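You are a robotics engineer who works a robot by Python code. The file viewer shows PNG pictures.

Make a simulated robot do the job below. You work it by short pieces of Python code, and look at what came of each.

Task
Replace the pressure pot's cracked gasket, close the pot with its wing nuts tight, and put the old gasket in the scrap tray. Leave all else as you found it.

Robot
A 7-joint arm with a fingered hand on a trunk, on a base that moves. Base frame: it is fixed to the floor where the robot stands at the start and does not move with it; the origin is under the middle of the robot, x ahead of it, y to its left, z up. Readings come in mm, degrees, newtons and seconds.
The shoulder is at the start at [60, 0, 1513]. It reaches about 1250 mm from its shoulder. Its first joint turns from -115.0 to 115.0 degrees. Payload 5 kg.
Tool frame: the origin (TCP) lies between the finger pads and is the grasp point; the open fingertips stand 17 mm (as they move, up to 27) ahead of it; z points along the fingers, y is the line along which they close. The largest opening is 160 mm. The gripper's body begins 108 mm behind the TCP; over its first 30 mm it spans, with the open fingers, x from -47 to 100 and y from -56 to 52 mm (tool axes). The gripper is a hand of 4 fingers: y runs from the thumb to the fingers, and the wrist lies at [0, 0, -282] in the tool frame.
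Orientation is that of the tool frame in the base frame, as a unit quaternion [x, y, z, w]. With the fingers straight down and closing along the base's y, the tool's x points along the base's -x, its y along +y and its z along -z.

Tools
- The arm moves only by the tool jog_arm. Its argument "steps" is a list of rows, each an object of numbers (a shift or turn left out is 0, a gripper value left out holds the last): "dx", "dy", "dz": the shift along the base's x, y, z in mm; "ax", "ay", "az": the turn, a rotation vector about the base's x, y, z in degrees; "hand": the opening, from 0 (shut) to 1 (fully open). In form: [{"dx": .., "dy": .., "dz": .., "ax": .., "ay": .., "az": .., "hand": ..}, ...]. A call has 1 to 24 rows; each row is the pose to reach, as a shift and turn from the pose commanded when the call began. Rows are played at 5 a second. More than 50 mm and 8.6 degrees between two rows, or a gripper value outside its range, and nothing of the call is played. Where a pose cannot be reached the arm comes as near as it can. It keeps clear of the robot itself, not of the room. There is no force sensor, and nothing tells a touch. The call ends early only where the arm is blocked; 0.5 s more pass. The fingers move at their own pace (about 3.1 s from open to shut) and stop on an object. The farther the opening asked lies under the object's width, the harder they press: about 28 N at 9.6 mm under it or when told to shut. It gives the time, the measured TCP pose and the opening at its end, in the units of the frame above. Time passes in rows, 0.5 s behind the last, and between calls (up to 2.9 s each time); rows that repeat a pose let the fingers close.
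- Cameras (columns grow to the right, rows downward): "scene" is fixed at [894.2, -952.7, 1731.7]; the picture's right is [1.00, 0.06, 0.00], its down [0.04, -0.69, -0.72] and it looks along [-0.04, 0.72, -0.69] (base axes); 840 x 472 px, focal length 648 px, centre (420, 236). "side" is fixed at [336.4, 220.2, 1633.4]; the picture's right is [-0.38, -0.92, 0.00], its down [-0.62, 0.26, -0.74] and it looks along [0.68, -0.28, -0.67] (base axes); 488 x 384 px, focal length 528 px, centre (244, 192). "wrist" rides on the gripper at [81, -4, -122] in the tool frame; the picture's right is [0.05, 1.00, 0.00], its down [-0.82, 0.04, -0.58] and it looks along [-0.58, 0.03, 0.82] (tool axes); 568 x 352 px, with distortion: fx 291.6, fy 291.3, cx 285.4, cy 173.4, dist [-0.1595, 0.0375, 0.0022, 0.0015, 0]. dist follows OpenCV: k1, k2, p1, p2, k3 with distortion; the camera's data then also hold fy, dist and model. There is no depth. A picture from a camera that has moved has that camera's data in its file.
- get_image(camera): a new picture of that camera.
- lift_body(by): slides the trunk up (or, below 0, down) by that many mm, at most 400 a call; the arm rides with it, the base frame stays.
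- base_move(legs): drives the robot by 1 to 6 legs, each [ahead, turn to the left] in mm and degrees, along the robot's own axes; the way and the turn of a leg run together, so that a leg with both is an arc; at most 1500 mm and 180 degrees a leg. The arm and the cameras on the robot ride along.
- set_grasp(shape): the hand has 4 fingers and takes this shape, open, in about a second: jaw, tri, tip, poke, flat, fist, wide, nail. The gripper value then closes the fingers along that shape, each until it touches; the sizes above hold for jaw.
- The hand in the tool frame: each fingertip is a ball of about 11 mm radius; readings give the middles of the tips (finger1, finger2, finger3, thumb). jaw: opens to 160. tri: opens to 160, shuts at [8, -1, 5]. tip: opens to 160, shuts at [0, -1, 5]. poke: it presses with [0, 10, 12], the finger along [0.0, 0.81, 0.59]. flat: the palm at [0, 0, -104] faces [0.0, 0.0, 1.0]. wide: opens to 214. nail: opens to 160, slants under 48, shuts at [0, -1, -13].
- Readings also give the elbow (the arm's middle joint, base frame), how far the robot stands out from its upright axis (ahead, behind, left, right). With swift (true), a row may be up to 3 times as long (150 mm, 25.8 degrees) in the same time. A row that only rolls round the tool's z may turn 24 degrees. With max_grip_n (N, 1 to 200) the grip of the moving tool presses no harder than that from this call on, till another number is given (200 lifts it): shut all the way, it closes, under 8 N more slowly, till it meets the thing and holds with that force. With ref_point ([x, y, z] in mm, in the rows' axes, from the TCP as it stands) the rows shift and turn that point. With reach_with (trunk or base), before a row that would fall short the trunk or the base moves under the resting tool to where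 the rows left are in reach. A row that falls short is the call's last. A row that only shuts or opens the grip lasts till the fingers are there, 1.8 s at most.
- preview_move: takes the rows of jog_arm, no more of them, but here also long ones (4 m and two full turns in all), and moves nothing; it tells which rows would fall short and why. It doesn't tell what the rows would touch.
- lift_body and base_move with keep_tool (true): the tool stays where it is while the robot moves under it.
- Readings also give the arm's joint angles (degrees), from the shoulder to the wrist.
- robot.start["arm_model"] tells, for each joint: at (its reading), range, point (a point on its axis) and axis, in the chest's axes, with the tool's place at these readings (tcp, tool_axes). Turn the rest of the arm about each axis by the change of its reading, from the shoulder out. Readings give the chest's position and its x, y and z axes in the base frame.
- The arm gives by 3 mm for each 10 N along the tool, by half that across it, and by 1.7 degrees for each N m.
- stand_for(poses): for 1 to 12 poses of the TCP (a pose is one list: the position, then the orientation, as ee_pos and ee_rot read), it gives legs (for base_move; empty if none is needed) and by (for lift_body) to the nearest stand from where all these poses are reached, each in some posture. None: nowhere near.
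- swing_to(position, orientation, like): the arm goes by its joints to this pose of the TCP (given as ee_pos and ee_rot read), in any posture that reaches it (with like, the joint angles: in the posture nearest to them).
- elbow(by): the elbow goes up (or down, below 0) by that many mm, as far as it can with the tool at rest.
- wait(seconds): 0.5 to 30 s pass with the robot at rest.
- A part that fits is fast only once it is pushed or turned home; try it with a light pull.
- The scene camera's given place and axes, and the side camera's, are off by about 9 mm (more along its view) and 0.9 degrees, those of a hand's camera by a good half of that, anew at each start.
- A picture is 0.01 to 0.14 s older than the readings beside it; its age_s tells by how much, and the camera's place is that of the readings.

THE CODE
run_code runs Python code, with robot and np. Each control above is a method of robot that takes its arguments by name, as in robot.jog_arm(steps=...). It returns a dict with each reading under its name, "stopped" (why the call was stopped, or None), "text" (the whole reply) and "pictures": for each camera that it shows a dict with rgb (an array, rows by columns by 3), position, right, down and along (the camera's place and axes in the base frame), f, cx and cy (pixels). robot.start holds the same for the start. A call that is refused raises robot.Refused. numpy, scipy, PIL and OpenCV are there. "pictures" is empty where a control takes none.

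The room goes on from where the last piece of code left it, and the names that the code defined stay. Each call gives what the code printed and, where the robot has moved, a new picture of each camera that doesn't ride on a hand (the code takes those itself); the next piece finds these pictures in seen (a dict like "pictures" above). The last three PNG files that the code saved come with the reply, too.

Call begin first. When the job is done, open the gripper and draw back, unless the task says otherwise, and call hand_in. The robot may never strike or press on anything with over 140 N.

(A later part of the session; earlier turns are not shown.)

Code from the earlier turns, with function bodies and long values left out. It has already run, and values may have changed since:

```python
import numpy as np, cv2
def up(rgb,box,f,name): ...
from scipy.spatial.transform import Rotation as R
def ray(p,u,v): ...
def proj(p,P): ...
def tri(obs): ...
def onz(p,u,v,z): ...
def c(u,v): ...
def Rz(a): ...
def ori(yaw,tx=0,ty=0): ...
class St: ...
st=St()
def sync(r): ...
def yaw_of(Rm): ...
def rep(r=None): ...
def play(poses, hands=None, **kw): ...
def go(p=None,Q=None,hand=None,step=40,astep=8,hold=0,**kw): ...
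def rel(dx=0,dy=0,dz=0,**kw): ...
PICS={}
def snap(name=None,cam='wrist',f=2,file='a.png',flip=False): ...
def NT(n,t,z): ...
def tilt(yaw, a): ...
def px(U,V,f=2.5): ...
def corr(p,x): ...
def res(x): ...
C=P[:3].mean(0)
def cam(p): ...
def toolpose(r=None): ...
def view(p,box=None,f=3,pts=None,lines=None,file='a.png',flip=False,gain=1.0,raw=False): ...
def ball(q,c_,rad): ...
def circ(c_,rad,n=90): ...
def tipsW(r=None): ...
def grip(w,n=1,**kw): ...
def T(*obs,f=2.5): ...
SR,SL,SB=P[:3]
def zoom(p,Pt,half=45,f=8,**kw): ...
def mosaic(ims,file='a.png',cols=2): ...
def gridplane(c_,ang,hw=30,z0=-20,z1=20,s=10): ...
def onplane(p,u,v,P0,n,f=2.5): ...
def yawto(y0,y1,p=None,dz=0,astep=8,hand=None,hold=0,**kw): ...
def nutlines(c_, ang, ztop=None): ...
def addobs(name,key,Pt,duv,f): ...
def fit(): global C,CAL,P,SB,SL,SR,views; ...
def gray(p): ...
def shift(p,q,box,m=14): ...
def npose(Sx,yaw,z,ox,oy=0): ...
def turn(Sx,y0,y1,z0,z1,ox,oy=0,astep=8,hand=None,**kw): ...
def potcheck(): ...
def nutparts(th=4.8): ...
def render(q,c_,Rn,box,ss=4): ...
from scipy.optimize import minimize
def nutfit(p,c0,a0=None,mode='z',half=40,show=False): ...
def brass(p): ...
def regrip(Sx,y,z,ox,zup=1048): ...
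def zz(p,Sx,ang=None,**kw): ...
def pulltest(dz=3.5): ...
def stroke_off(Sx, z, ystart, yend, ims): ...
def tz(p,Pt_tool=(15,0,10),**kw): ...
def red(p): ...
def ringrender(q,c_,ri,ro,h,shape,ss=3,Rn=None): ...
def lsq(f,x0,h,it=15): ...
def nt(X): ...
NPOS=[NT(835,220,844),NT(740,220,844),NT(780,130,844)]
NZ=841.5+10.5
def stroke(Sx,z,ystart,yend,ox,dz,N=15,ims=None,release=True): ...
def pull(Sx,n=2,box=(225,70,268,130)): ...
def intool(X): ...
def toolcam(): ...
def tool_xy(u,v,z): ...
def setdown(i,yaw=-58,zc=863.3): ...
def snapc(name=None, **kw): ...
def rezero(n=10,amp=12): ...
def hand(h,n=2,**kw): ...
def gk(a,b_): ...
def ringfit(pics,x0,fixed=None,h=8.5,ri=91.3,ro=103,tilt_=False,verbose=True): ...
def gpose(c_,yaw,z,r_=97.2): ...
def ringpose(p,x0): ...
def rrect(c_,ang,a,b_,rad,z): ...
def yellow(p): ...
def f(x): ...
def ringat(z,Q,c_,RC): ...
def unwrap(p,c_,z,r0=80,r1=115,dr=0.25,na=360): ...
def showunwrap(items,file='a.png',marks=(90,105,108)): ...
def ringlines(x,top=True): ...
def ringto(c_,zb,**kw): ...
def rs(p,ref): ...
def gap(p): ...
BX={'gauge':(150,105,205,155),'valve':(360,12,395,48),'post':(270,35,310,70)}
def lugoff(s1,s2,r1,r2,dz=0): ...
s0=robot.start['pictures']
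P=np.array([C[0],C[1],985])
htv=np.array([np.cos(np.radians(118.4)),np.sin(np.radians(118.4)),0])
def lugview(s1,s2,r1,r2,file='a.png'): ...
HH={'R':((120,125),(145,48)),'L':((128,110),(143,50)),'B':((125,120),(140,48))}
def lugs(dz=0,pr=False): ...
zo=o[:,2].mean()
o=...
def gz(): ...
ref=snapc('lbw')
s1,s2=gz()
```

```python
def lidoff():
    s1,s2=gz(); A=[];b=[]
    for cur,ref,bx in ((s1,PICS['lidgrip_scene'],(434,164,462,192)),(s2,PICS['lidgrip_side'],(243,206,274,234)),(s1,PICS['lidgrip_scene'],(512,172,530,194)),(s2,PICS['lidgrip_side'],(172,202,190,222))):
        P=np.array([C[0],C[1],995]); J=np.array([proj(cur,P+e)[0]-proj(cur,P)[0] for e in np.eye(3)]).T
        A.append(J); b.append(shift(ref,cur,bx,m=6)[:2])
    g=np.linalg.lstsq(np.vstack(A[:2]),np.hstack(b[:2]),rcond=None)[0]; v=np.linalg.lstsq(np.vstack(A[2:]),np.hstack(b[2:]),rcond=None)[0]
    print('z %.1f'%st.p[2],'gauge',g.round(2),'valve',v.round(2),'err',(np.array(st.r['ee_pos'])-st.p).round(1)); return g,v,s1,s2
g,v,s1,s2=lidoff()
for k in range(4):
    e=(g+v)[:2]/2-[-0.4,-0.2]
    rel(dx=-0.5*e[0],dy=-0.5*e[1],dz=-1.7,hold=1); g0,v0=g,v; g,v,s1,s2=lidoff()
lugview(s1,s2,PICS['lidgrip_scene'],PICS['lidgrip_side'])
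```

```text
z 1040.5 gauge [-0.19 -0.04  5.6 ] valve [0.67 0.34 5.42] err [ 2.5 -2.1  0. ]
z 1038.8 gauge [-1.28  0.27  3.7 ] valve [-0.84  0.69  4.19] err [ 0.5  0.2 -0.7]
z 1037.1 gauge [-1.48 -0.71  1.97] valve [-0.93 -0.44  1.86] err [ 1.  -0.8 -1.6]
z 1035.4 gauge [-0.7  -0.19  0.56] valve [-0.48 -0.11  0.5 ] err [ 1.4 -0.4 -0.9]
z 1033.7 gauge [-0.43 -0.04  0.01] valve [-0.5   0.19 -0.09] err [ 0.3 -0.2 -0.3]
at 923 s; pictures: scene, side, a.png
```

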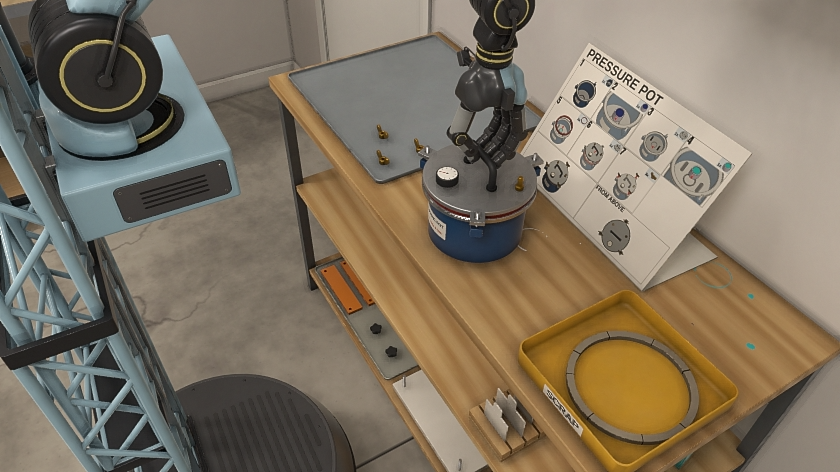

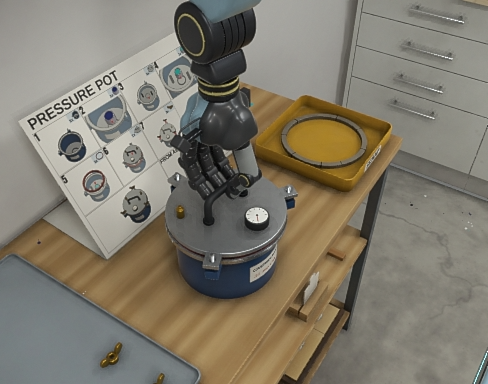

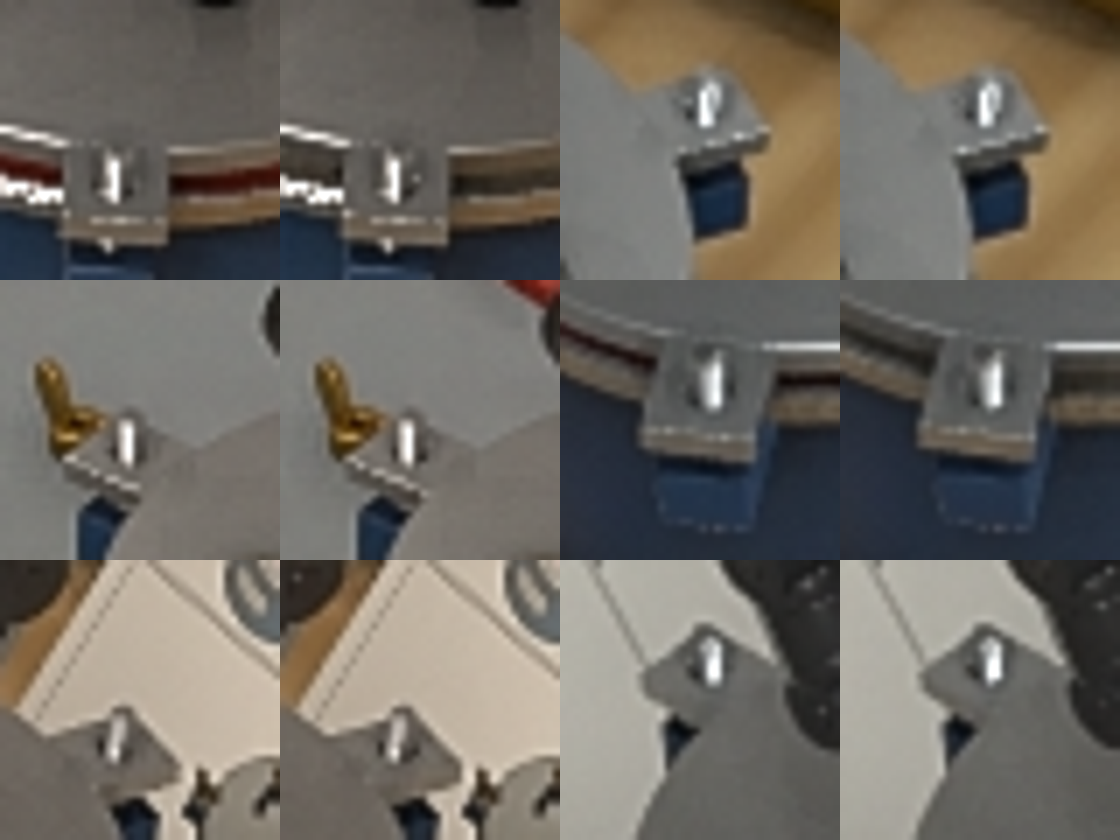

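```python
grip(14,2); grip(50,2); g,v,s1,s2=lidoff()
go([st.p[0],st.p[1],1090],step=15); go(st.p,ori(-61.6)); st.yaw=-61.6
g,v,s1,s2=lidoff(); PICS['lid_back_scene']=s1; PICS['lid_back_side']=s2
print(potcheck())
rezero(10)
print(NPOS,NZ)
go(*npose(NPOS[0],-58,1090,15),step=35,hand=30/160); st.yaw=-58
go(*npose(NPOS[0],-58,905,15),step=30,hold=2); rep()
p=snapc('pk0'); c_,a,e=nutfit(p,[*NPOS[0][:2],NZ],124,mode='xy'); print(c_,a,e)
mosaic([zz(p,c_,a),zz(PICS['n0'],NPOS[0],124.6)],'a.png')
view(p,f=2,file='b.png')
for k in ('held1','held2','held3'): print(k,PICS[k].keys())
mosaic([tz(PICS[k]) for k in ('held1','held2','held3')],'c.png')
```

```text
z 1033.7 gauge [-0.52 -0.06  0.02] valve [-0.56  0.18 -0.03] err [ 0.4 -0.8 -0.9]
z 1090.0 gauge [-0.46 -0.03  0.05] valve [-0.52  0.16  0.03] err [ 0.5  0.5 -1.5]
pot shift px scene [ 0.16 -0.06  0.93] side [-0.16  0.03  0.93]
None
rezero [ 0.04 -0.59 -0.54] [ 0.   -0.04  0.04] [0.8  0.83 1.  ]
[array([824.45999219, 251.89399444, 852.        ]), array([744.04114534, 202.75754198, 852.        ]), array([732.52534165, 300.4146776 , 852.        ])] 852.0
t 940.9 pos [833.7, 239.7, 904.9] err [ 1.3  0.5 -0.1] yaw -58.1 rerr [ 0.2  0.  -0.1] w 31.0 J [-23.0, 53.4, -3.2, 106.9, 7.8, 19.8, 13.7]  
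[822.42135659 251.30708174 852.        ] 124.50009782843334 186.48181746962936
held1 dict_keys(['position', 'right', 'down', 'along', 'f', 'cx', 'cy', 'fy', 'dist', 'model', 'age_s', 'rgb'])
held2 dict_keys(['position', 'right', 'down', 'along', 'f', 'cx', 'cy', 'fy', 'dist', 'model', 'age_s', 'rgb'])
held3 dict_keys(['position', 'right', 'down', 'along', 'f', 'cx', 'cy', 'fy', 'dist', 'model', 'age_s', 'rgb'])
at 941 s; pictures: scene, side, a.png, b.png, c.png
```

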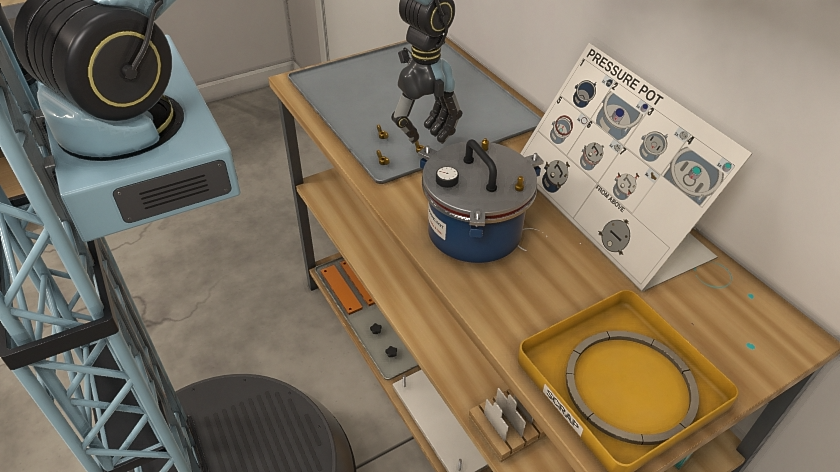

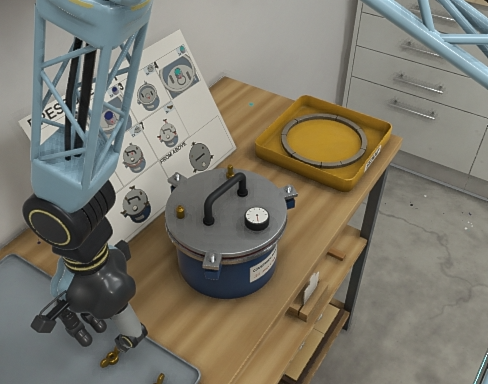

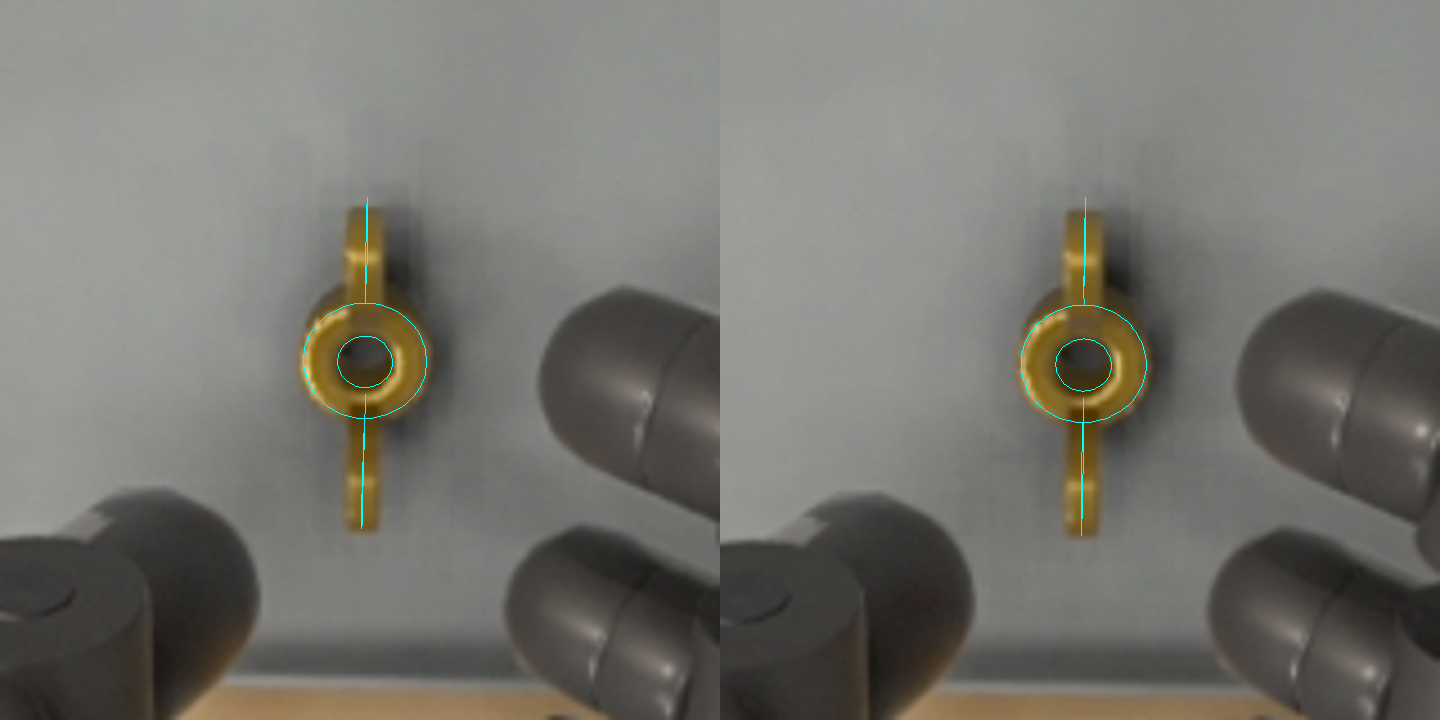

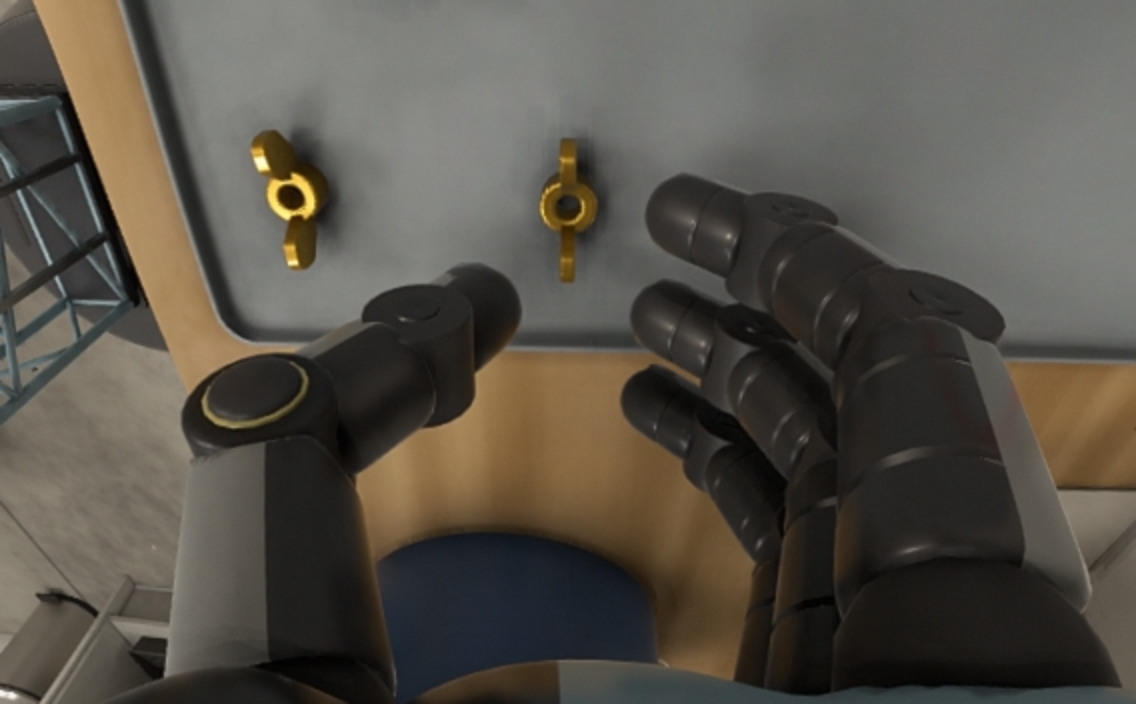

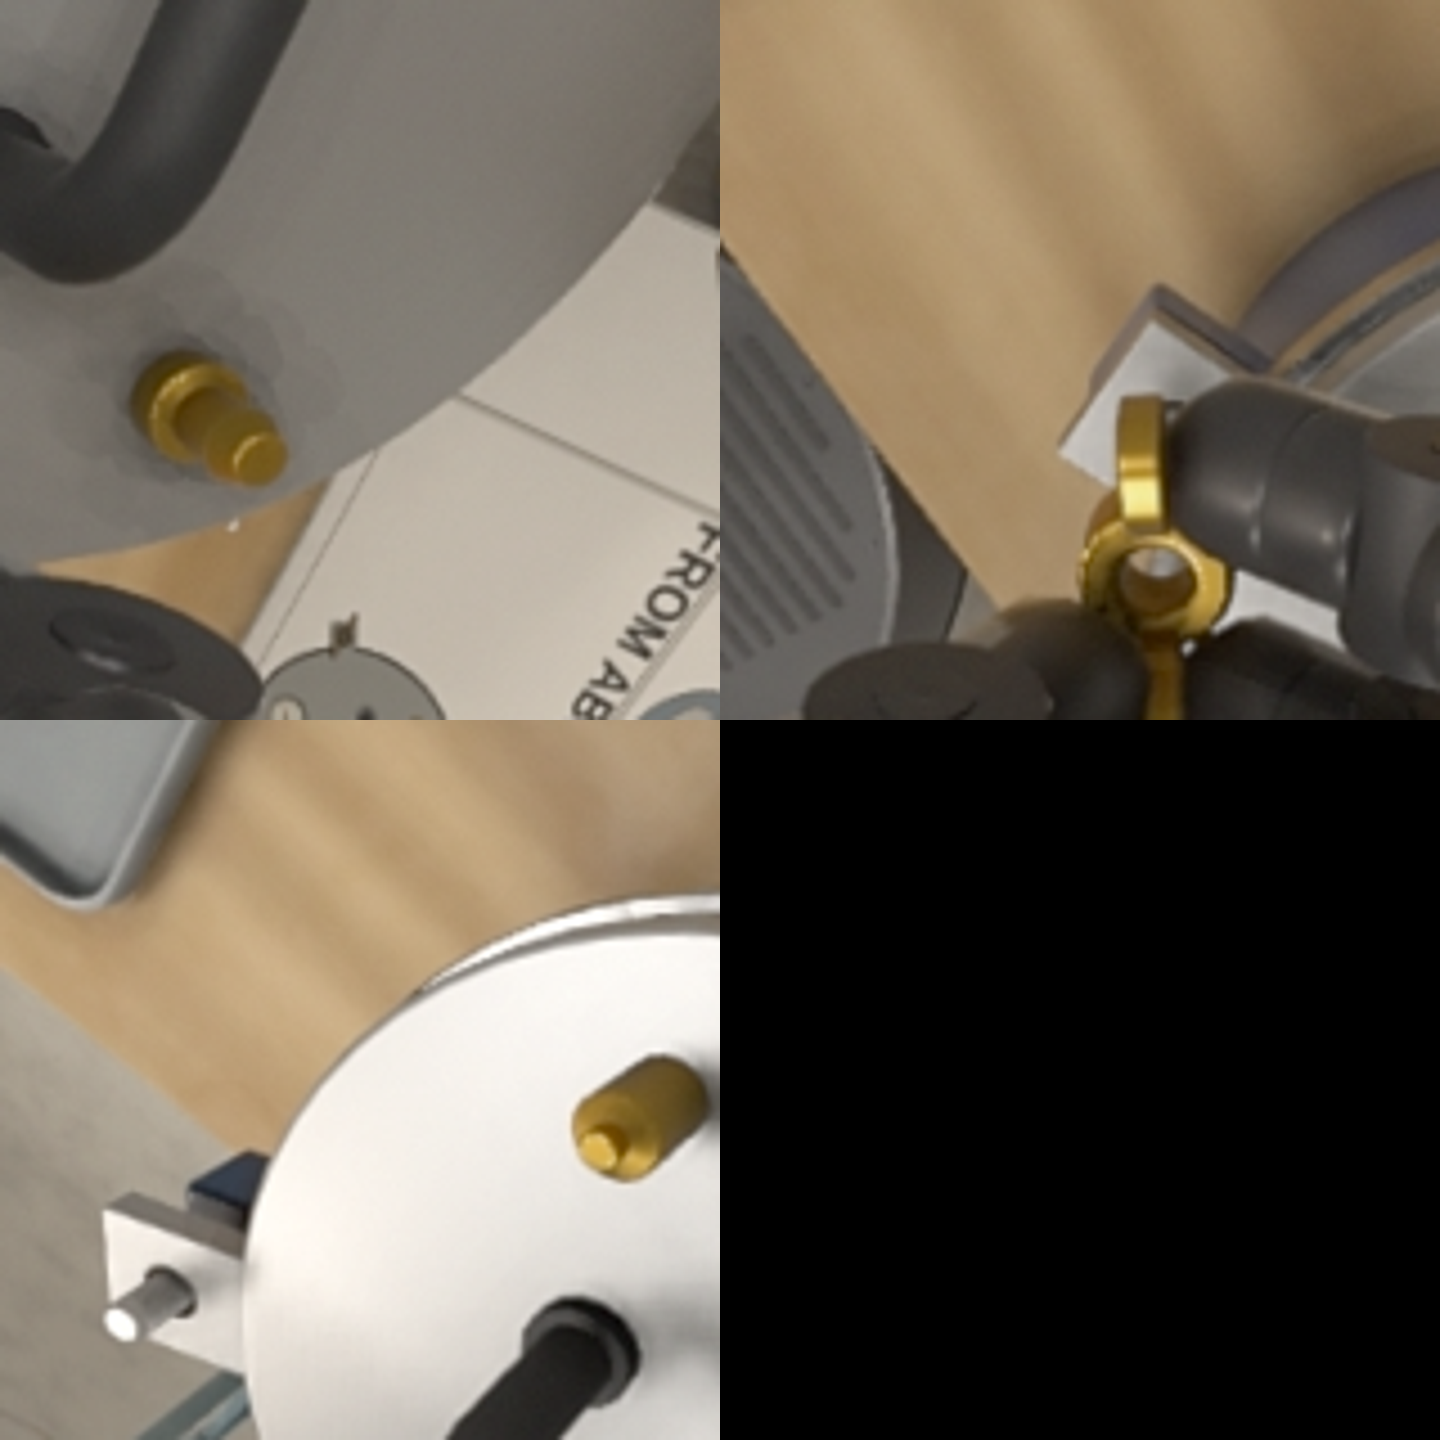

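```python
def pick(i,zg=865,N=15):
    p=snapc(); c_,a,e=nutfit(p,[*NPOS[i][:2],NZ],124,mode='xy'); yaw=a-180-4
    print('nut',c_.round(1),round(a,1),round(e))
    go(*npose(c_,yaw,880,15,-1.5),step=12,hold=1); st.yaw=yaw
    p=snapc(); c_,a,e=nutfit(p,c_,a,mode='xy'); print('nut',c_.round(1),round(a,1),round(e))
    go(*npose(c_,yaw,zg,15,-1.5),step=6,hold=2); rep()
    p1=snapc(); c2,a2,e=nutfit(p1,c_,a,mode='xy'); print('nut in tool',st.R.inv().apply(c2-st.p).round(1),round(a2-180-yaw,1),round(e))
    grip(0,3,max_grip_n=N); rep(); p2=snapc()
    c3,a3,e=nutfit(p2,c2,a2,mode='xy'); print('gripped in tool',st.R.inv().apply(c3-st.p).round(1),round(a3-180-yaw,1),round(e))
    rel(dz=8,step=4); rel(dz=30,step=10,hold=1); p3=snapc('carry%d'%i)
    print('slip',shift(p2,p3,(272,90,300,140),m=8))
    st.ox=15
    box=(235,80,335,180)
    mosaic([view(x,box,f=7,file=None,gain=1.3) for x in (p1,p2,p3,PICS['held2'])],'a.png',2)
    return p3
p3=pick(0)
```

```text
nut [822.4 251.4 852. ] 124.5 190
nut [820.4 251.8 852. ] 125.0 217
t 943.0 pos [830.4, 239.0, 862.7] err [ 1.1 -0.6 -2.3] yaw -59.6 rerr [-0.   0.2 -0.1] w 31.0 J [-23.0, 57.6, -3.0, 105.5, 8.6, 17.3, 14.6]  
nut in tool [11.5  1.3 13. ] 5.0 193
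t 945.1 pos [830.5, 239.0, 863.1] err [ 1.2 -0.6 -1.9] yaw -59.6 rerr [-0.1  0.2 -0.1] w 2.5 J [-23.0, 57.6, -3.0, 105.5, 8.6, 17.3, 14.5]  
gripped in tool [13.8  0.6 13. ] 8.6 461
slip [-2.98  0.54  0.81]
at 947 s; pictures: scene, side, a.png
```

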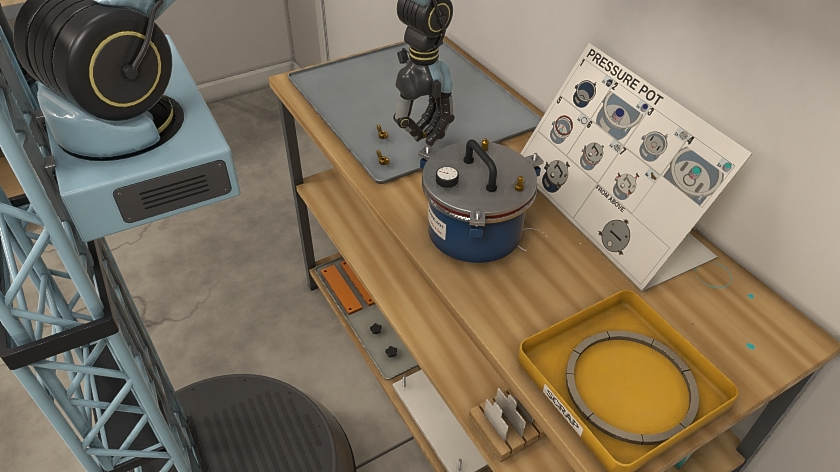

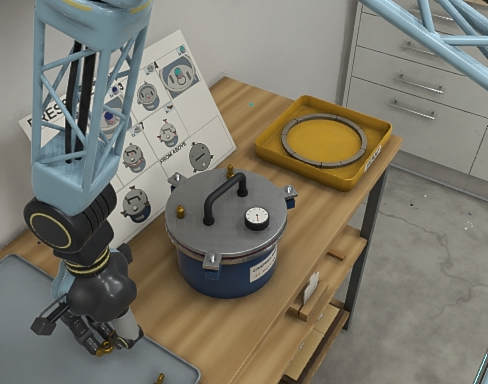

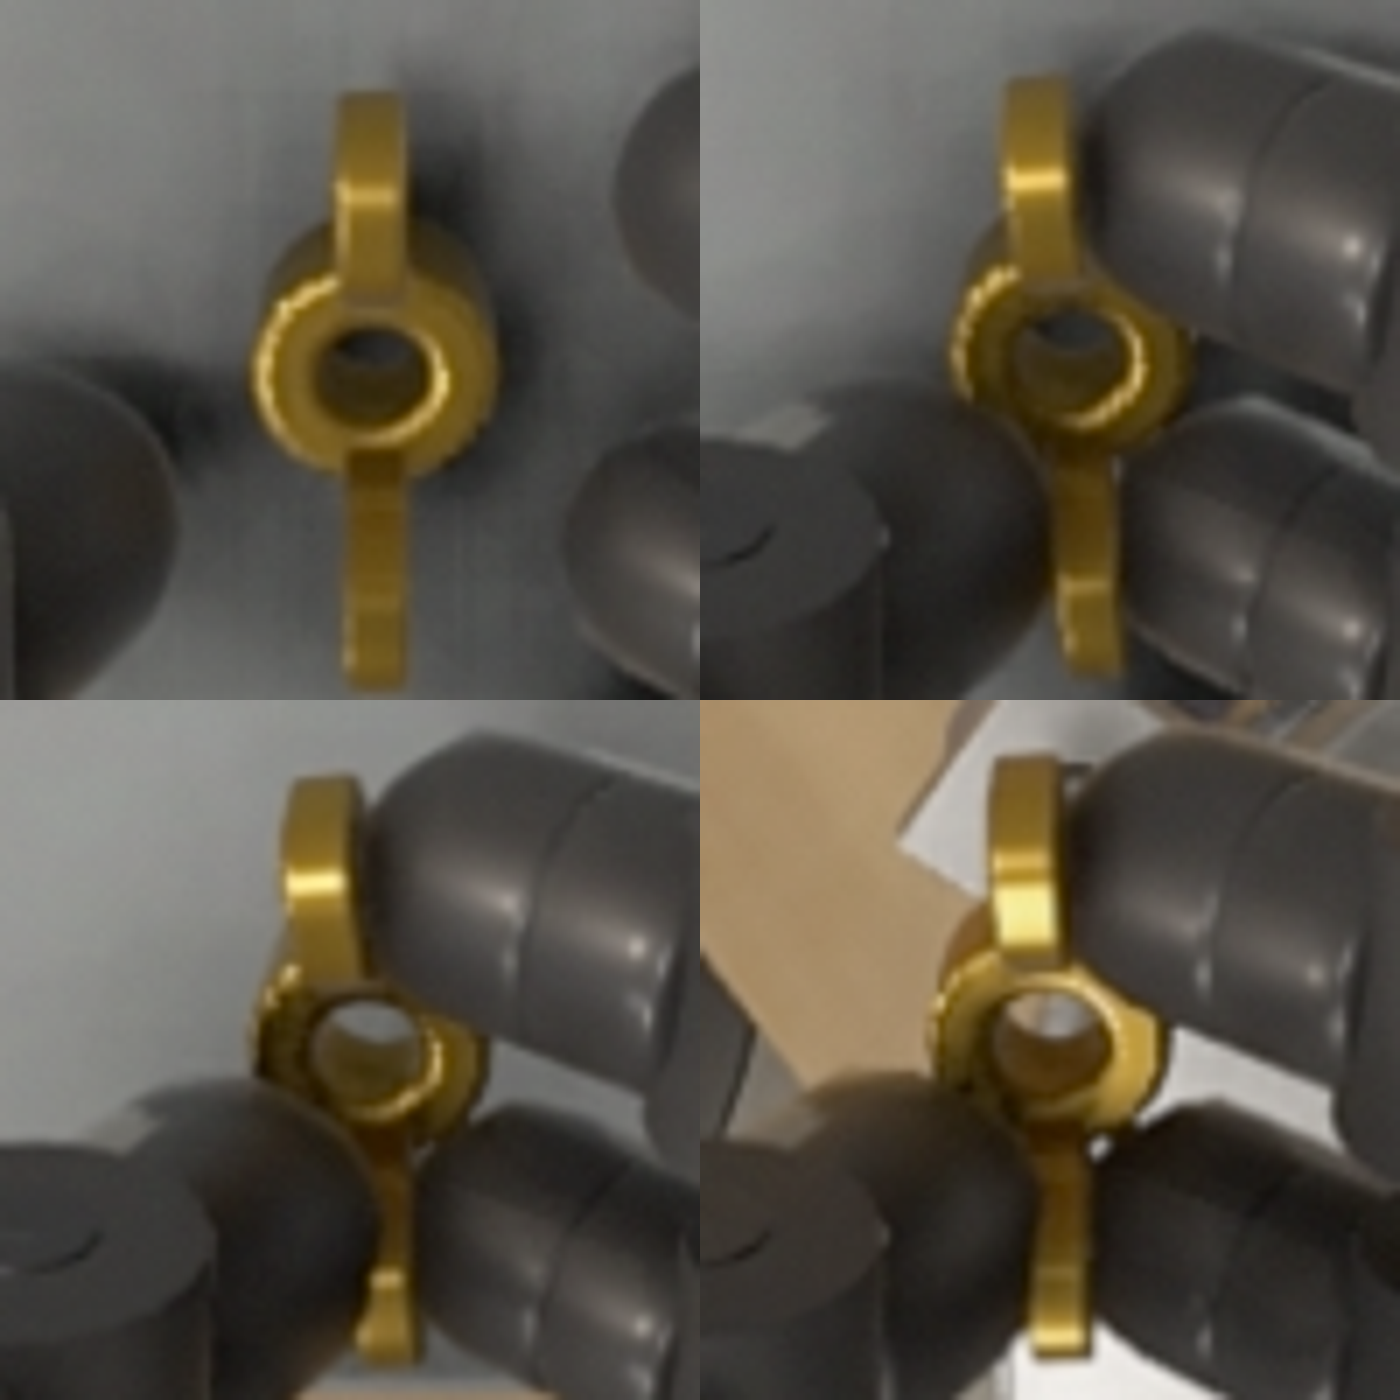

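```python
go([st.p[0],st.p[1],872],step=10); go([st.p[0],st.p[1],865.5],step=3,hold=2); rep()
grip(10,2); grip(26,2)
rel(dz=3,hold=2); rep()
def nut_tool(p,a0,x0=(15,0,14)):
    # nut pose in the tool frame, with depth from its apparent size
    q=cam(p); p0,Q=p['cmd']; c0=p0+Q.apply(x0); u,v=proj(q,c0)[0]; half=50
    box=(int(u-half),max(0,int(v-half)),int(u+half),int(v+half)); m=brass(p)[box[1]:box[3],box[0]:box[2]]
    c1,a1,e=nutfit(p,c0,a0,mode='xy')
    d=c1-q['position']; d/=np.linalg.norm(d)
    f=lambda x:((render(q,c1+np.array([x[1],x[2],0])+d*x[3],Rz(x[0]),box)-m)**2).sum()
    x=np.array([a1,0,0,0.]); s_=minimize(f,x,method='Nelder-Mead',options=dict(initial_simplex=np.vstack([x,x+np.diag([2,.5,.5,3])]),xatol=.03,fatol=.03))
    x=s_.x; c=c1+np.array([x[1],x[2],0])+d*x[3]
    return Q.inv().apply(c-p0),x[0],s_.fun
p1=snapc(); print(nut_tool(p1,125)); 
c2,a2,e=nutfit(p1,[820,252,852],125,mode='xy'); print(c2,st.R.inv().apply(c2-st.p).round(1),a2,e)
box=(235,80,335,180)
mosaic([view(x,box,f=7,file=None,gain=1.3) for x in (p1,PICS['l0'],PICS['b0'],PICS['held3'])],'a.png',2)
```

```text
t 949.6 pos [828.9, 240.2, 866.4] err [-0.4  0.6  0.9] yaw -59.6 rerr [-0.1  0.2 -0.1] w 0.0 J [-23.0, 57.4, -3.0, 105.6, 8.6, 17.4, 14.6]  
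t 952.7 pos [830.0, 240.1, 867.8] err [ 0.7  0.5 -0.7] yaw -59.6 rerr [-0.   0.2 -0.1] w 25.0 J [-23.0, 57.1, -3.0, 105.7, 8.6, 17.5, 14.6]  
(array([ 8.12908378,  0.13899045, 29.11233684]), np.float64(129.41398078191656), np.float64(166.41755883036484))
[821.57290352 252.34368488 852.        ] [14.9 -0.2 16.5] 128.56995241011282 232.18275095267643
at 953 s; pictures: scene, side, a.png
```

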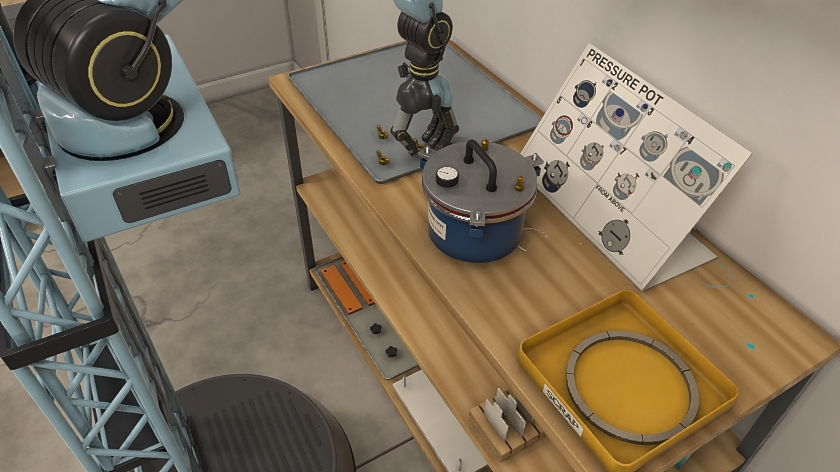

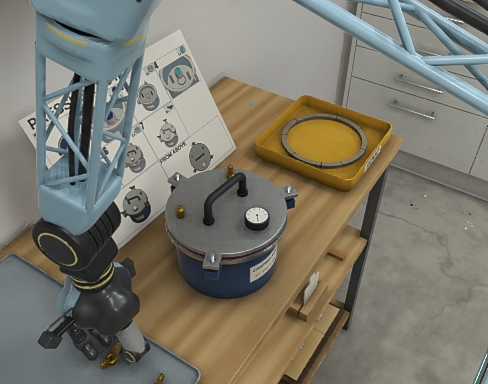

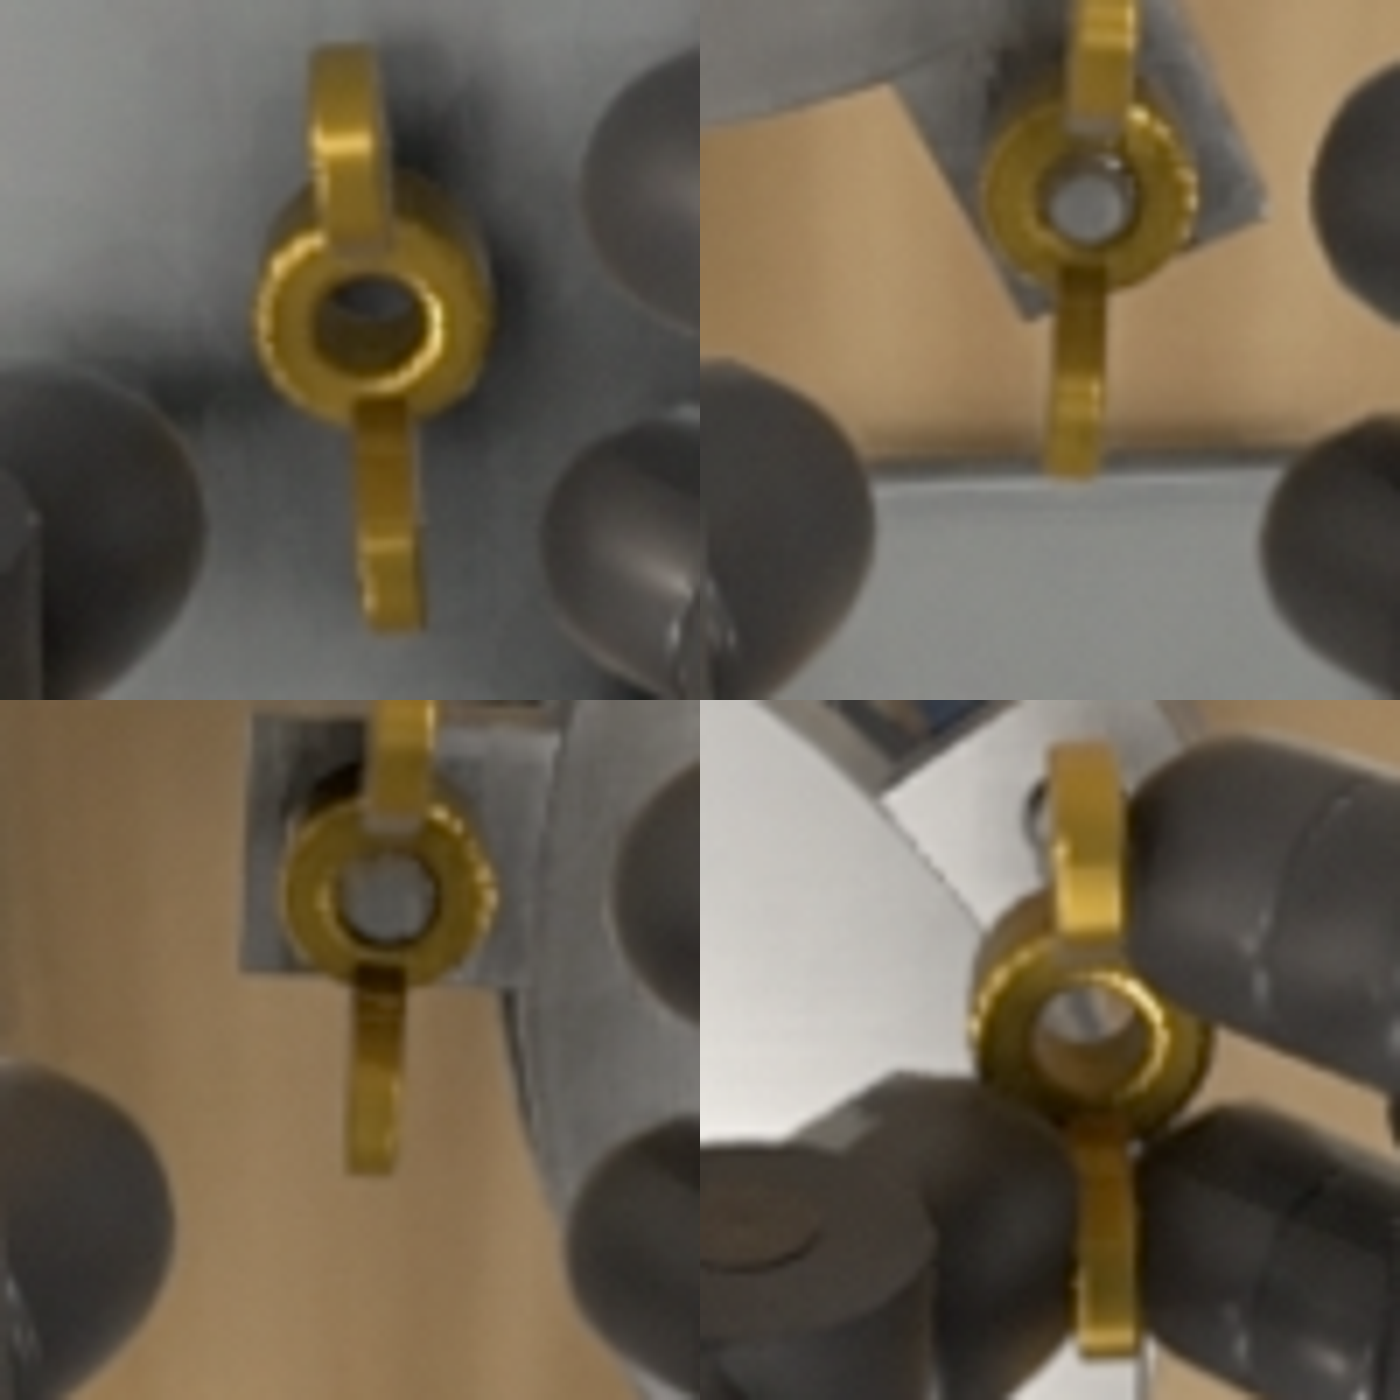

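```python
box=(235,80,335,180)
def hubpx(p,c,a):
    c2,a2,e=nutfit(p,c,a,mode='xy'); return proj(cam(p),c2)[0],c2,a2
def aim(c,a,z,tgt=(235+372/7-.5,80+335/7-.5),lead=4,n=3,tol=0.9):
    yaw=a-180-lead
    go(*npose(c,yaw,z,15.5,-0.5),step=5,hold=2); st.yaw=yaw
    for k in range(n):
        p=snapc(); uv,c2,a2=hubpx(p,c,a); d=uv-np.array(tgt)
        print('hub px err',d.round(1),'lead %.1f'%(a2-180-st.yaw),'zerr %.1f'%(st.r['ee_pos'][2]-st.p[2]))
        if np.abs(d).max()<tol or k==n-1: break
        go(st.p+0.8*st.R.apply([-d[1]/1.9,d[0]/2.05,0]),hold=2)
    return p
p1=aim(c2,a2,866.5)
grip(8,2); pa=snapc(); grip(0,2,max_grip_n=12); rep(); p2=snapc()
rel(dz=8,step=4); rel(dz=22,step=10,hold=1); p3=snapc('carry0')
print('slip',shift(p2,p3,(272,90,300,140),m=8))
mosaic([view(x,box,f=7,file=None,gain=1.3) for x in (p1,pa,p2,p3)],'a.png',2)
```

```text
hub px err [0.5 1.9] lead 5.0 zerr -0.8
hub px err [-0.4 -1.6] lead 4.7 zerr -0.1
hub px err [ 0.9 -1.1] lead 4.3 zerr 0.1
t 957.6 pos [830.2, 241.2, 866.4] err [-0.7  1.4 -0.1] yaw -55.4 rerr [-0.1  0.1 -0. ] w 0.2 J [-22.4, 57.3, -2.4, 105.5, 6.7, 17.4, 12.0]  
slip [0.05 0.42 0.86]
at 960 s; pictures: scene, side, a.png
```

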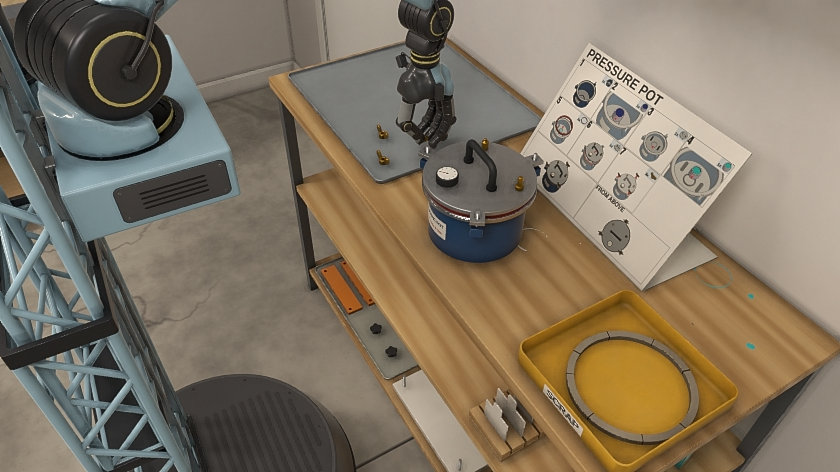

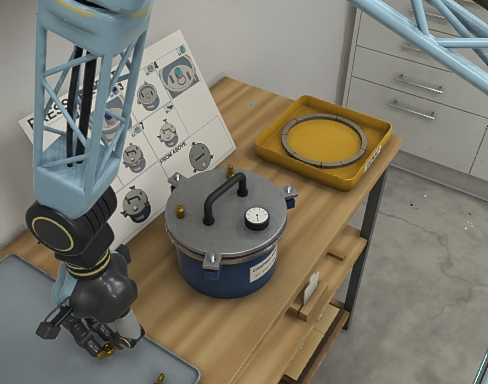

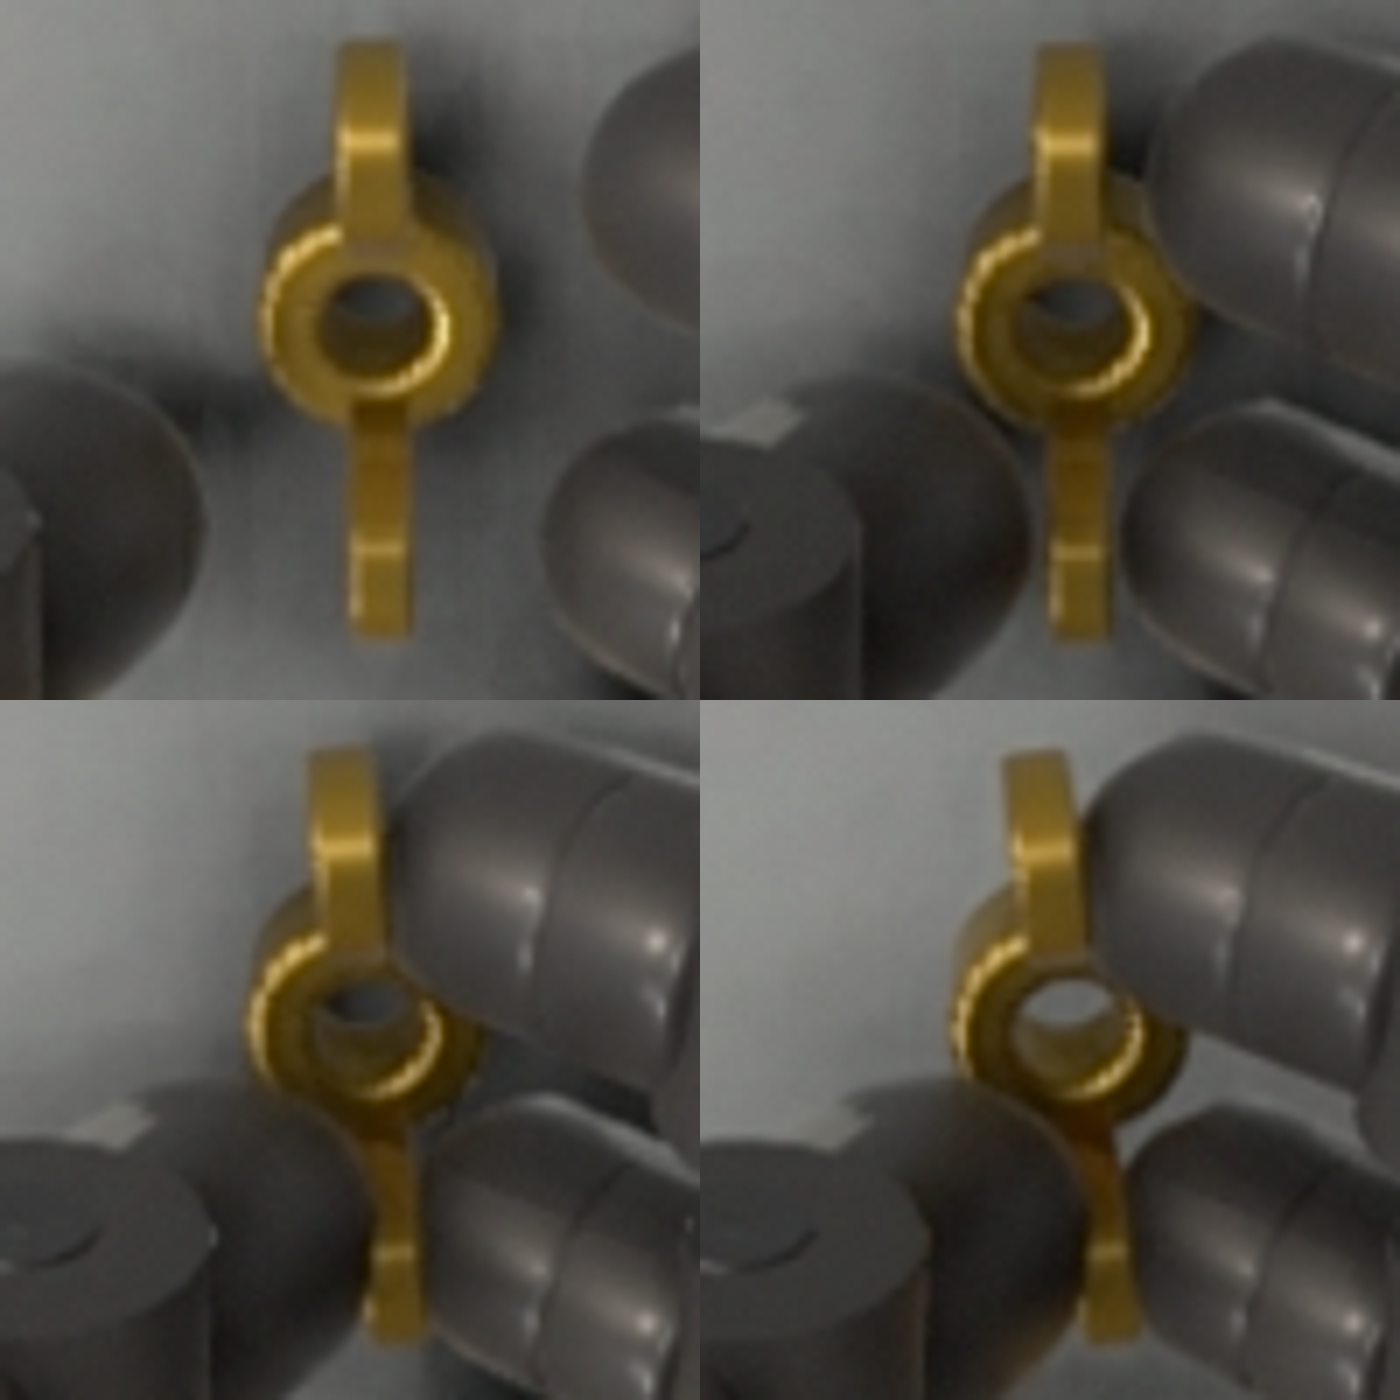

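```python
def heldhub(p,zt=14.4):
    # hub-top centre of the held nut in the tool frame
    p0,Q=p['cmd']; c0=p0+Q.apply([15,0,zt]); c2,a2,e=nutfit(p,c0,yaw_of(Q)+188,mode='xy'); return Q.inv().apply(c2-p0),a2-180-yaw_of(Q),e
print(heldhub(p3))
o_,d_=ray(cam(p3),287.6,126.8); p0,Q=p3['cmd']; ot=Q.inv().apply(o_-p0); dt=Q.inv().apply(d_); NT_=ot+dt*(14.4-ot[2])/dt[2]; print(NT_)
go([st.p[0],st.p[1],1085],step=25)
go(*npose(SR,-50,1085,NT_[0],NT_[1]),step=30); st.yaw=-50
go(*npose(SR,-50,1035,NT_[0]+18,NT_[1]),step=15,hold=2); rep(); a=snapc('R1')
go(*npose(SR,-50,1026,NT_[0],NT_[1]),step=6,hold=2); rep(); b=snapc('R2')
def studlines(S_,ztop=992.5):
    r=(S_-C)*[1,1,0]; r/=np.linalg.norm(r); t=np.array([-r[1],r[0],0]); c=np.array([S_[0],S_[1],981.2])
    return [circ([S_[0],S_[1],ztop],4),circ(c,5.25),np.array([c-15*r+13*t,c+12*r+13*t,c+12*r-13*t,c-15*r-13*t])]
box2=(225,40,345,160)
mosaic([view(x,box2,f=6,file=None,gain=1.2,lines=L_) for x in (a,b) for L_ in (None,studlines(SR))],'a.png',2)
```

```text
(array([19.84238264,  0.1489297 , 14.4       ]), np.float64(8.689248222612726), np.float64(764.7664333602512))
[17.1105454   0.12001975 14.4       ]
t 966.7 pos [970.0, -144.7, 1034.1] err [ 0.8  0.2 -0.9] yaw -50.2 rerr [-0.3 -0.  -0.2] w 0.2 J [18.3, 34.7, -2.1, 123.9, 2.7, 21.5, -30.4]  
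t 968.0 pos [958.2, -131.8, 1025.9] err [ 0.5 -0.7 -0.1] yaw -50.2 rerr [-0.3 -0.  -0.2] w 0.2 J [16.5, 35.1, -2.2, 125.0, 3.0, 19.9, -28.9]
at 968 s; pictures: scene, side, a.png
```

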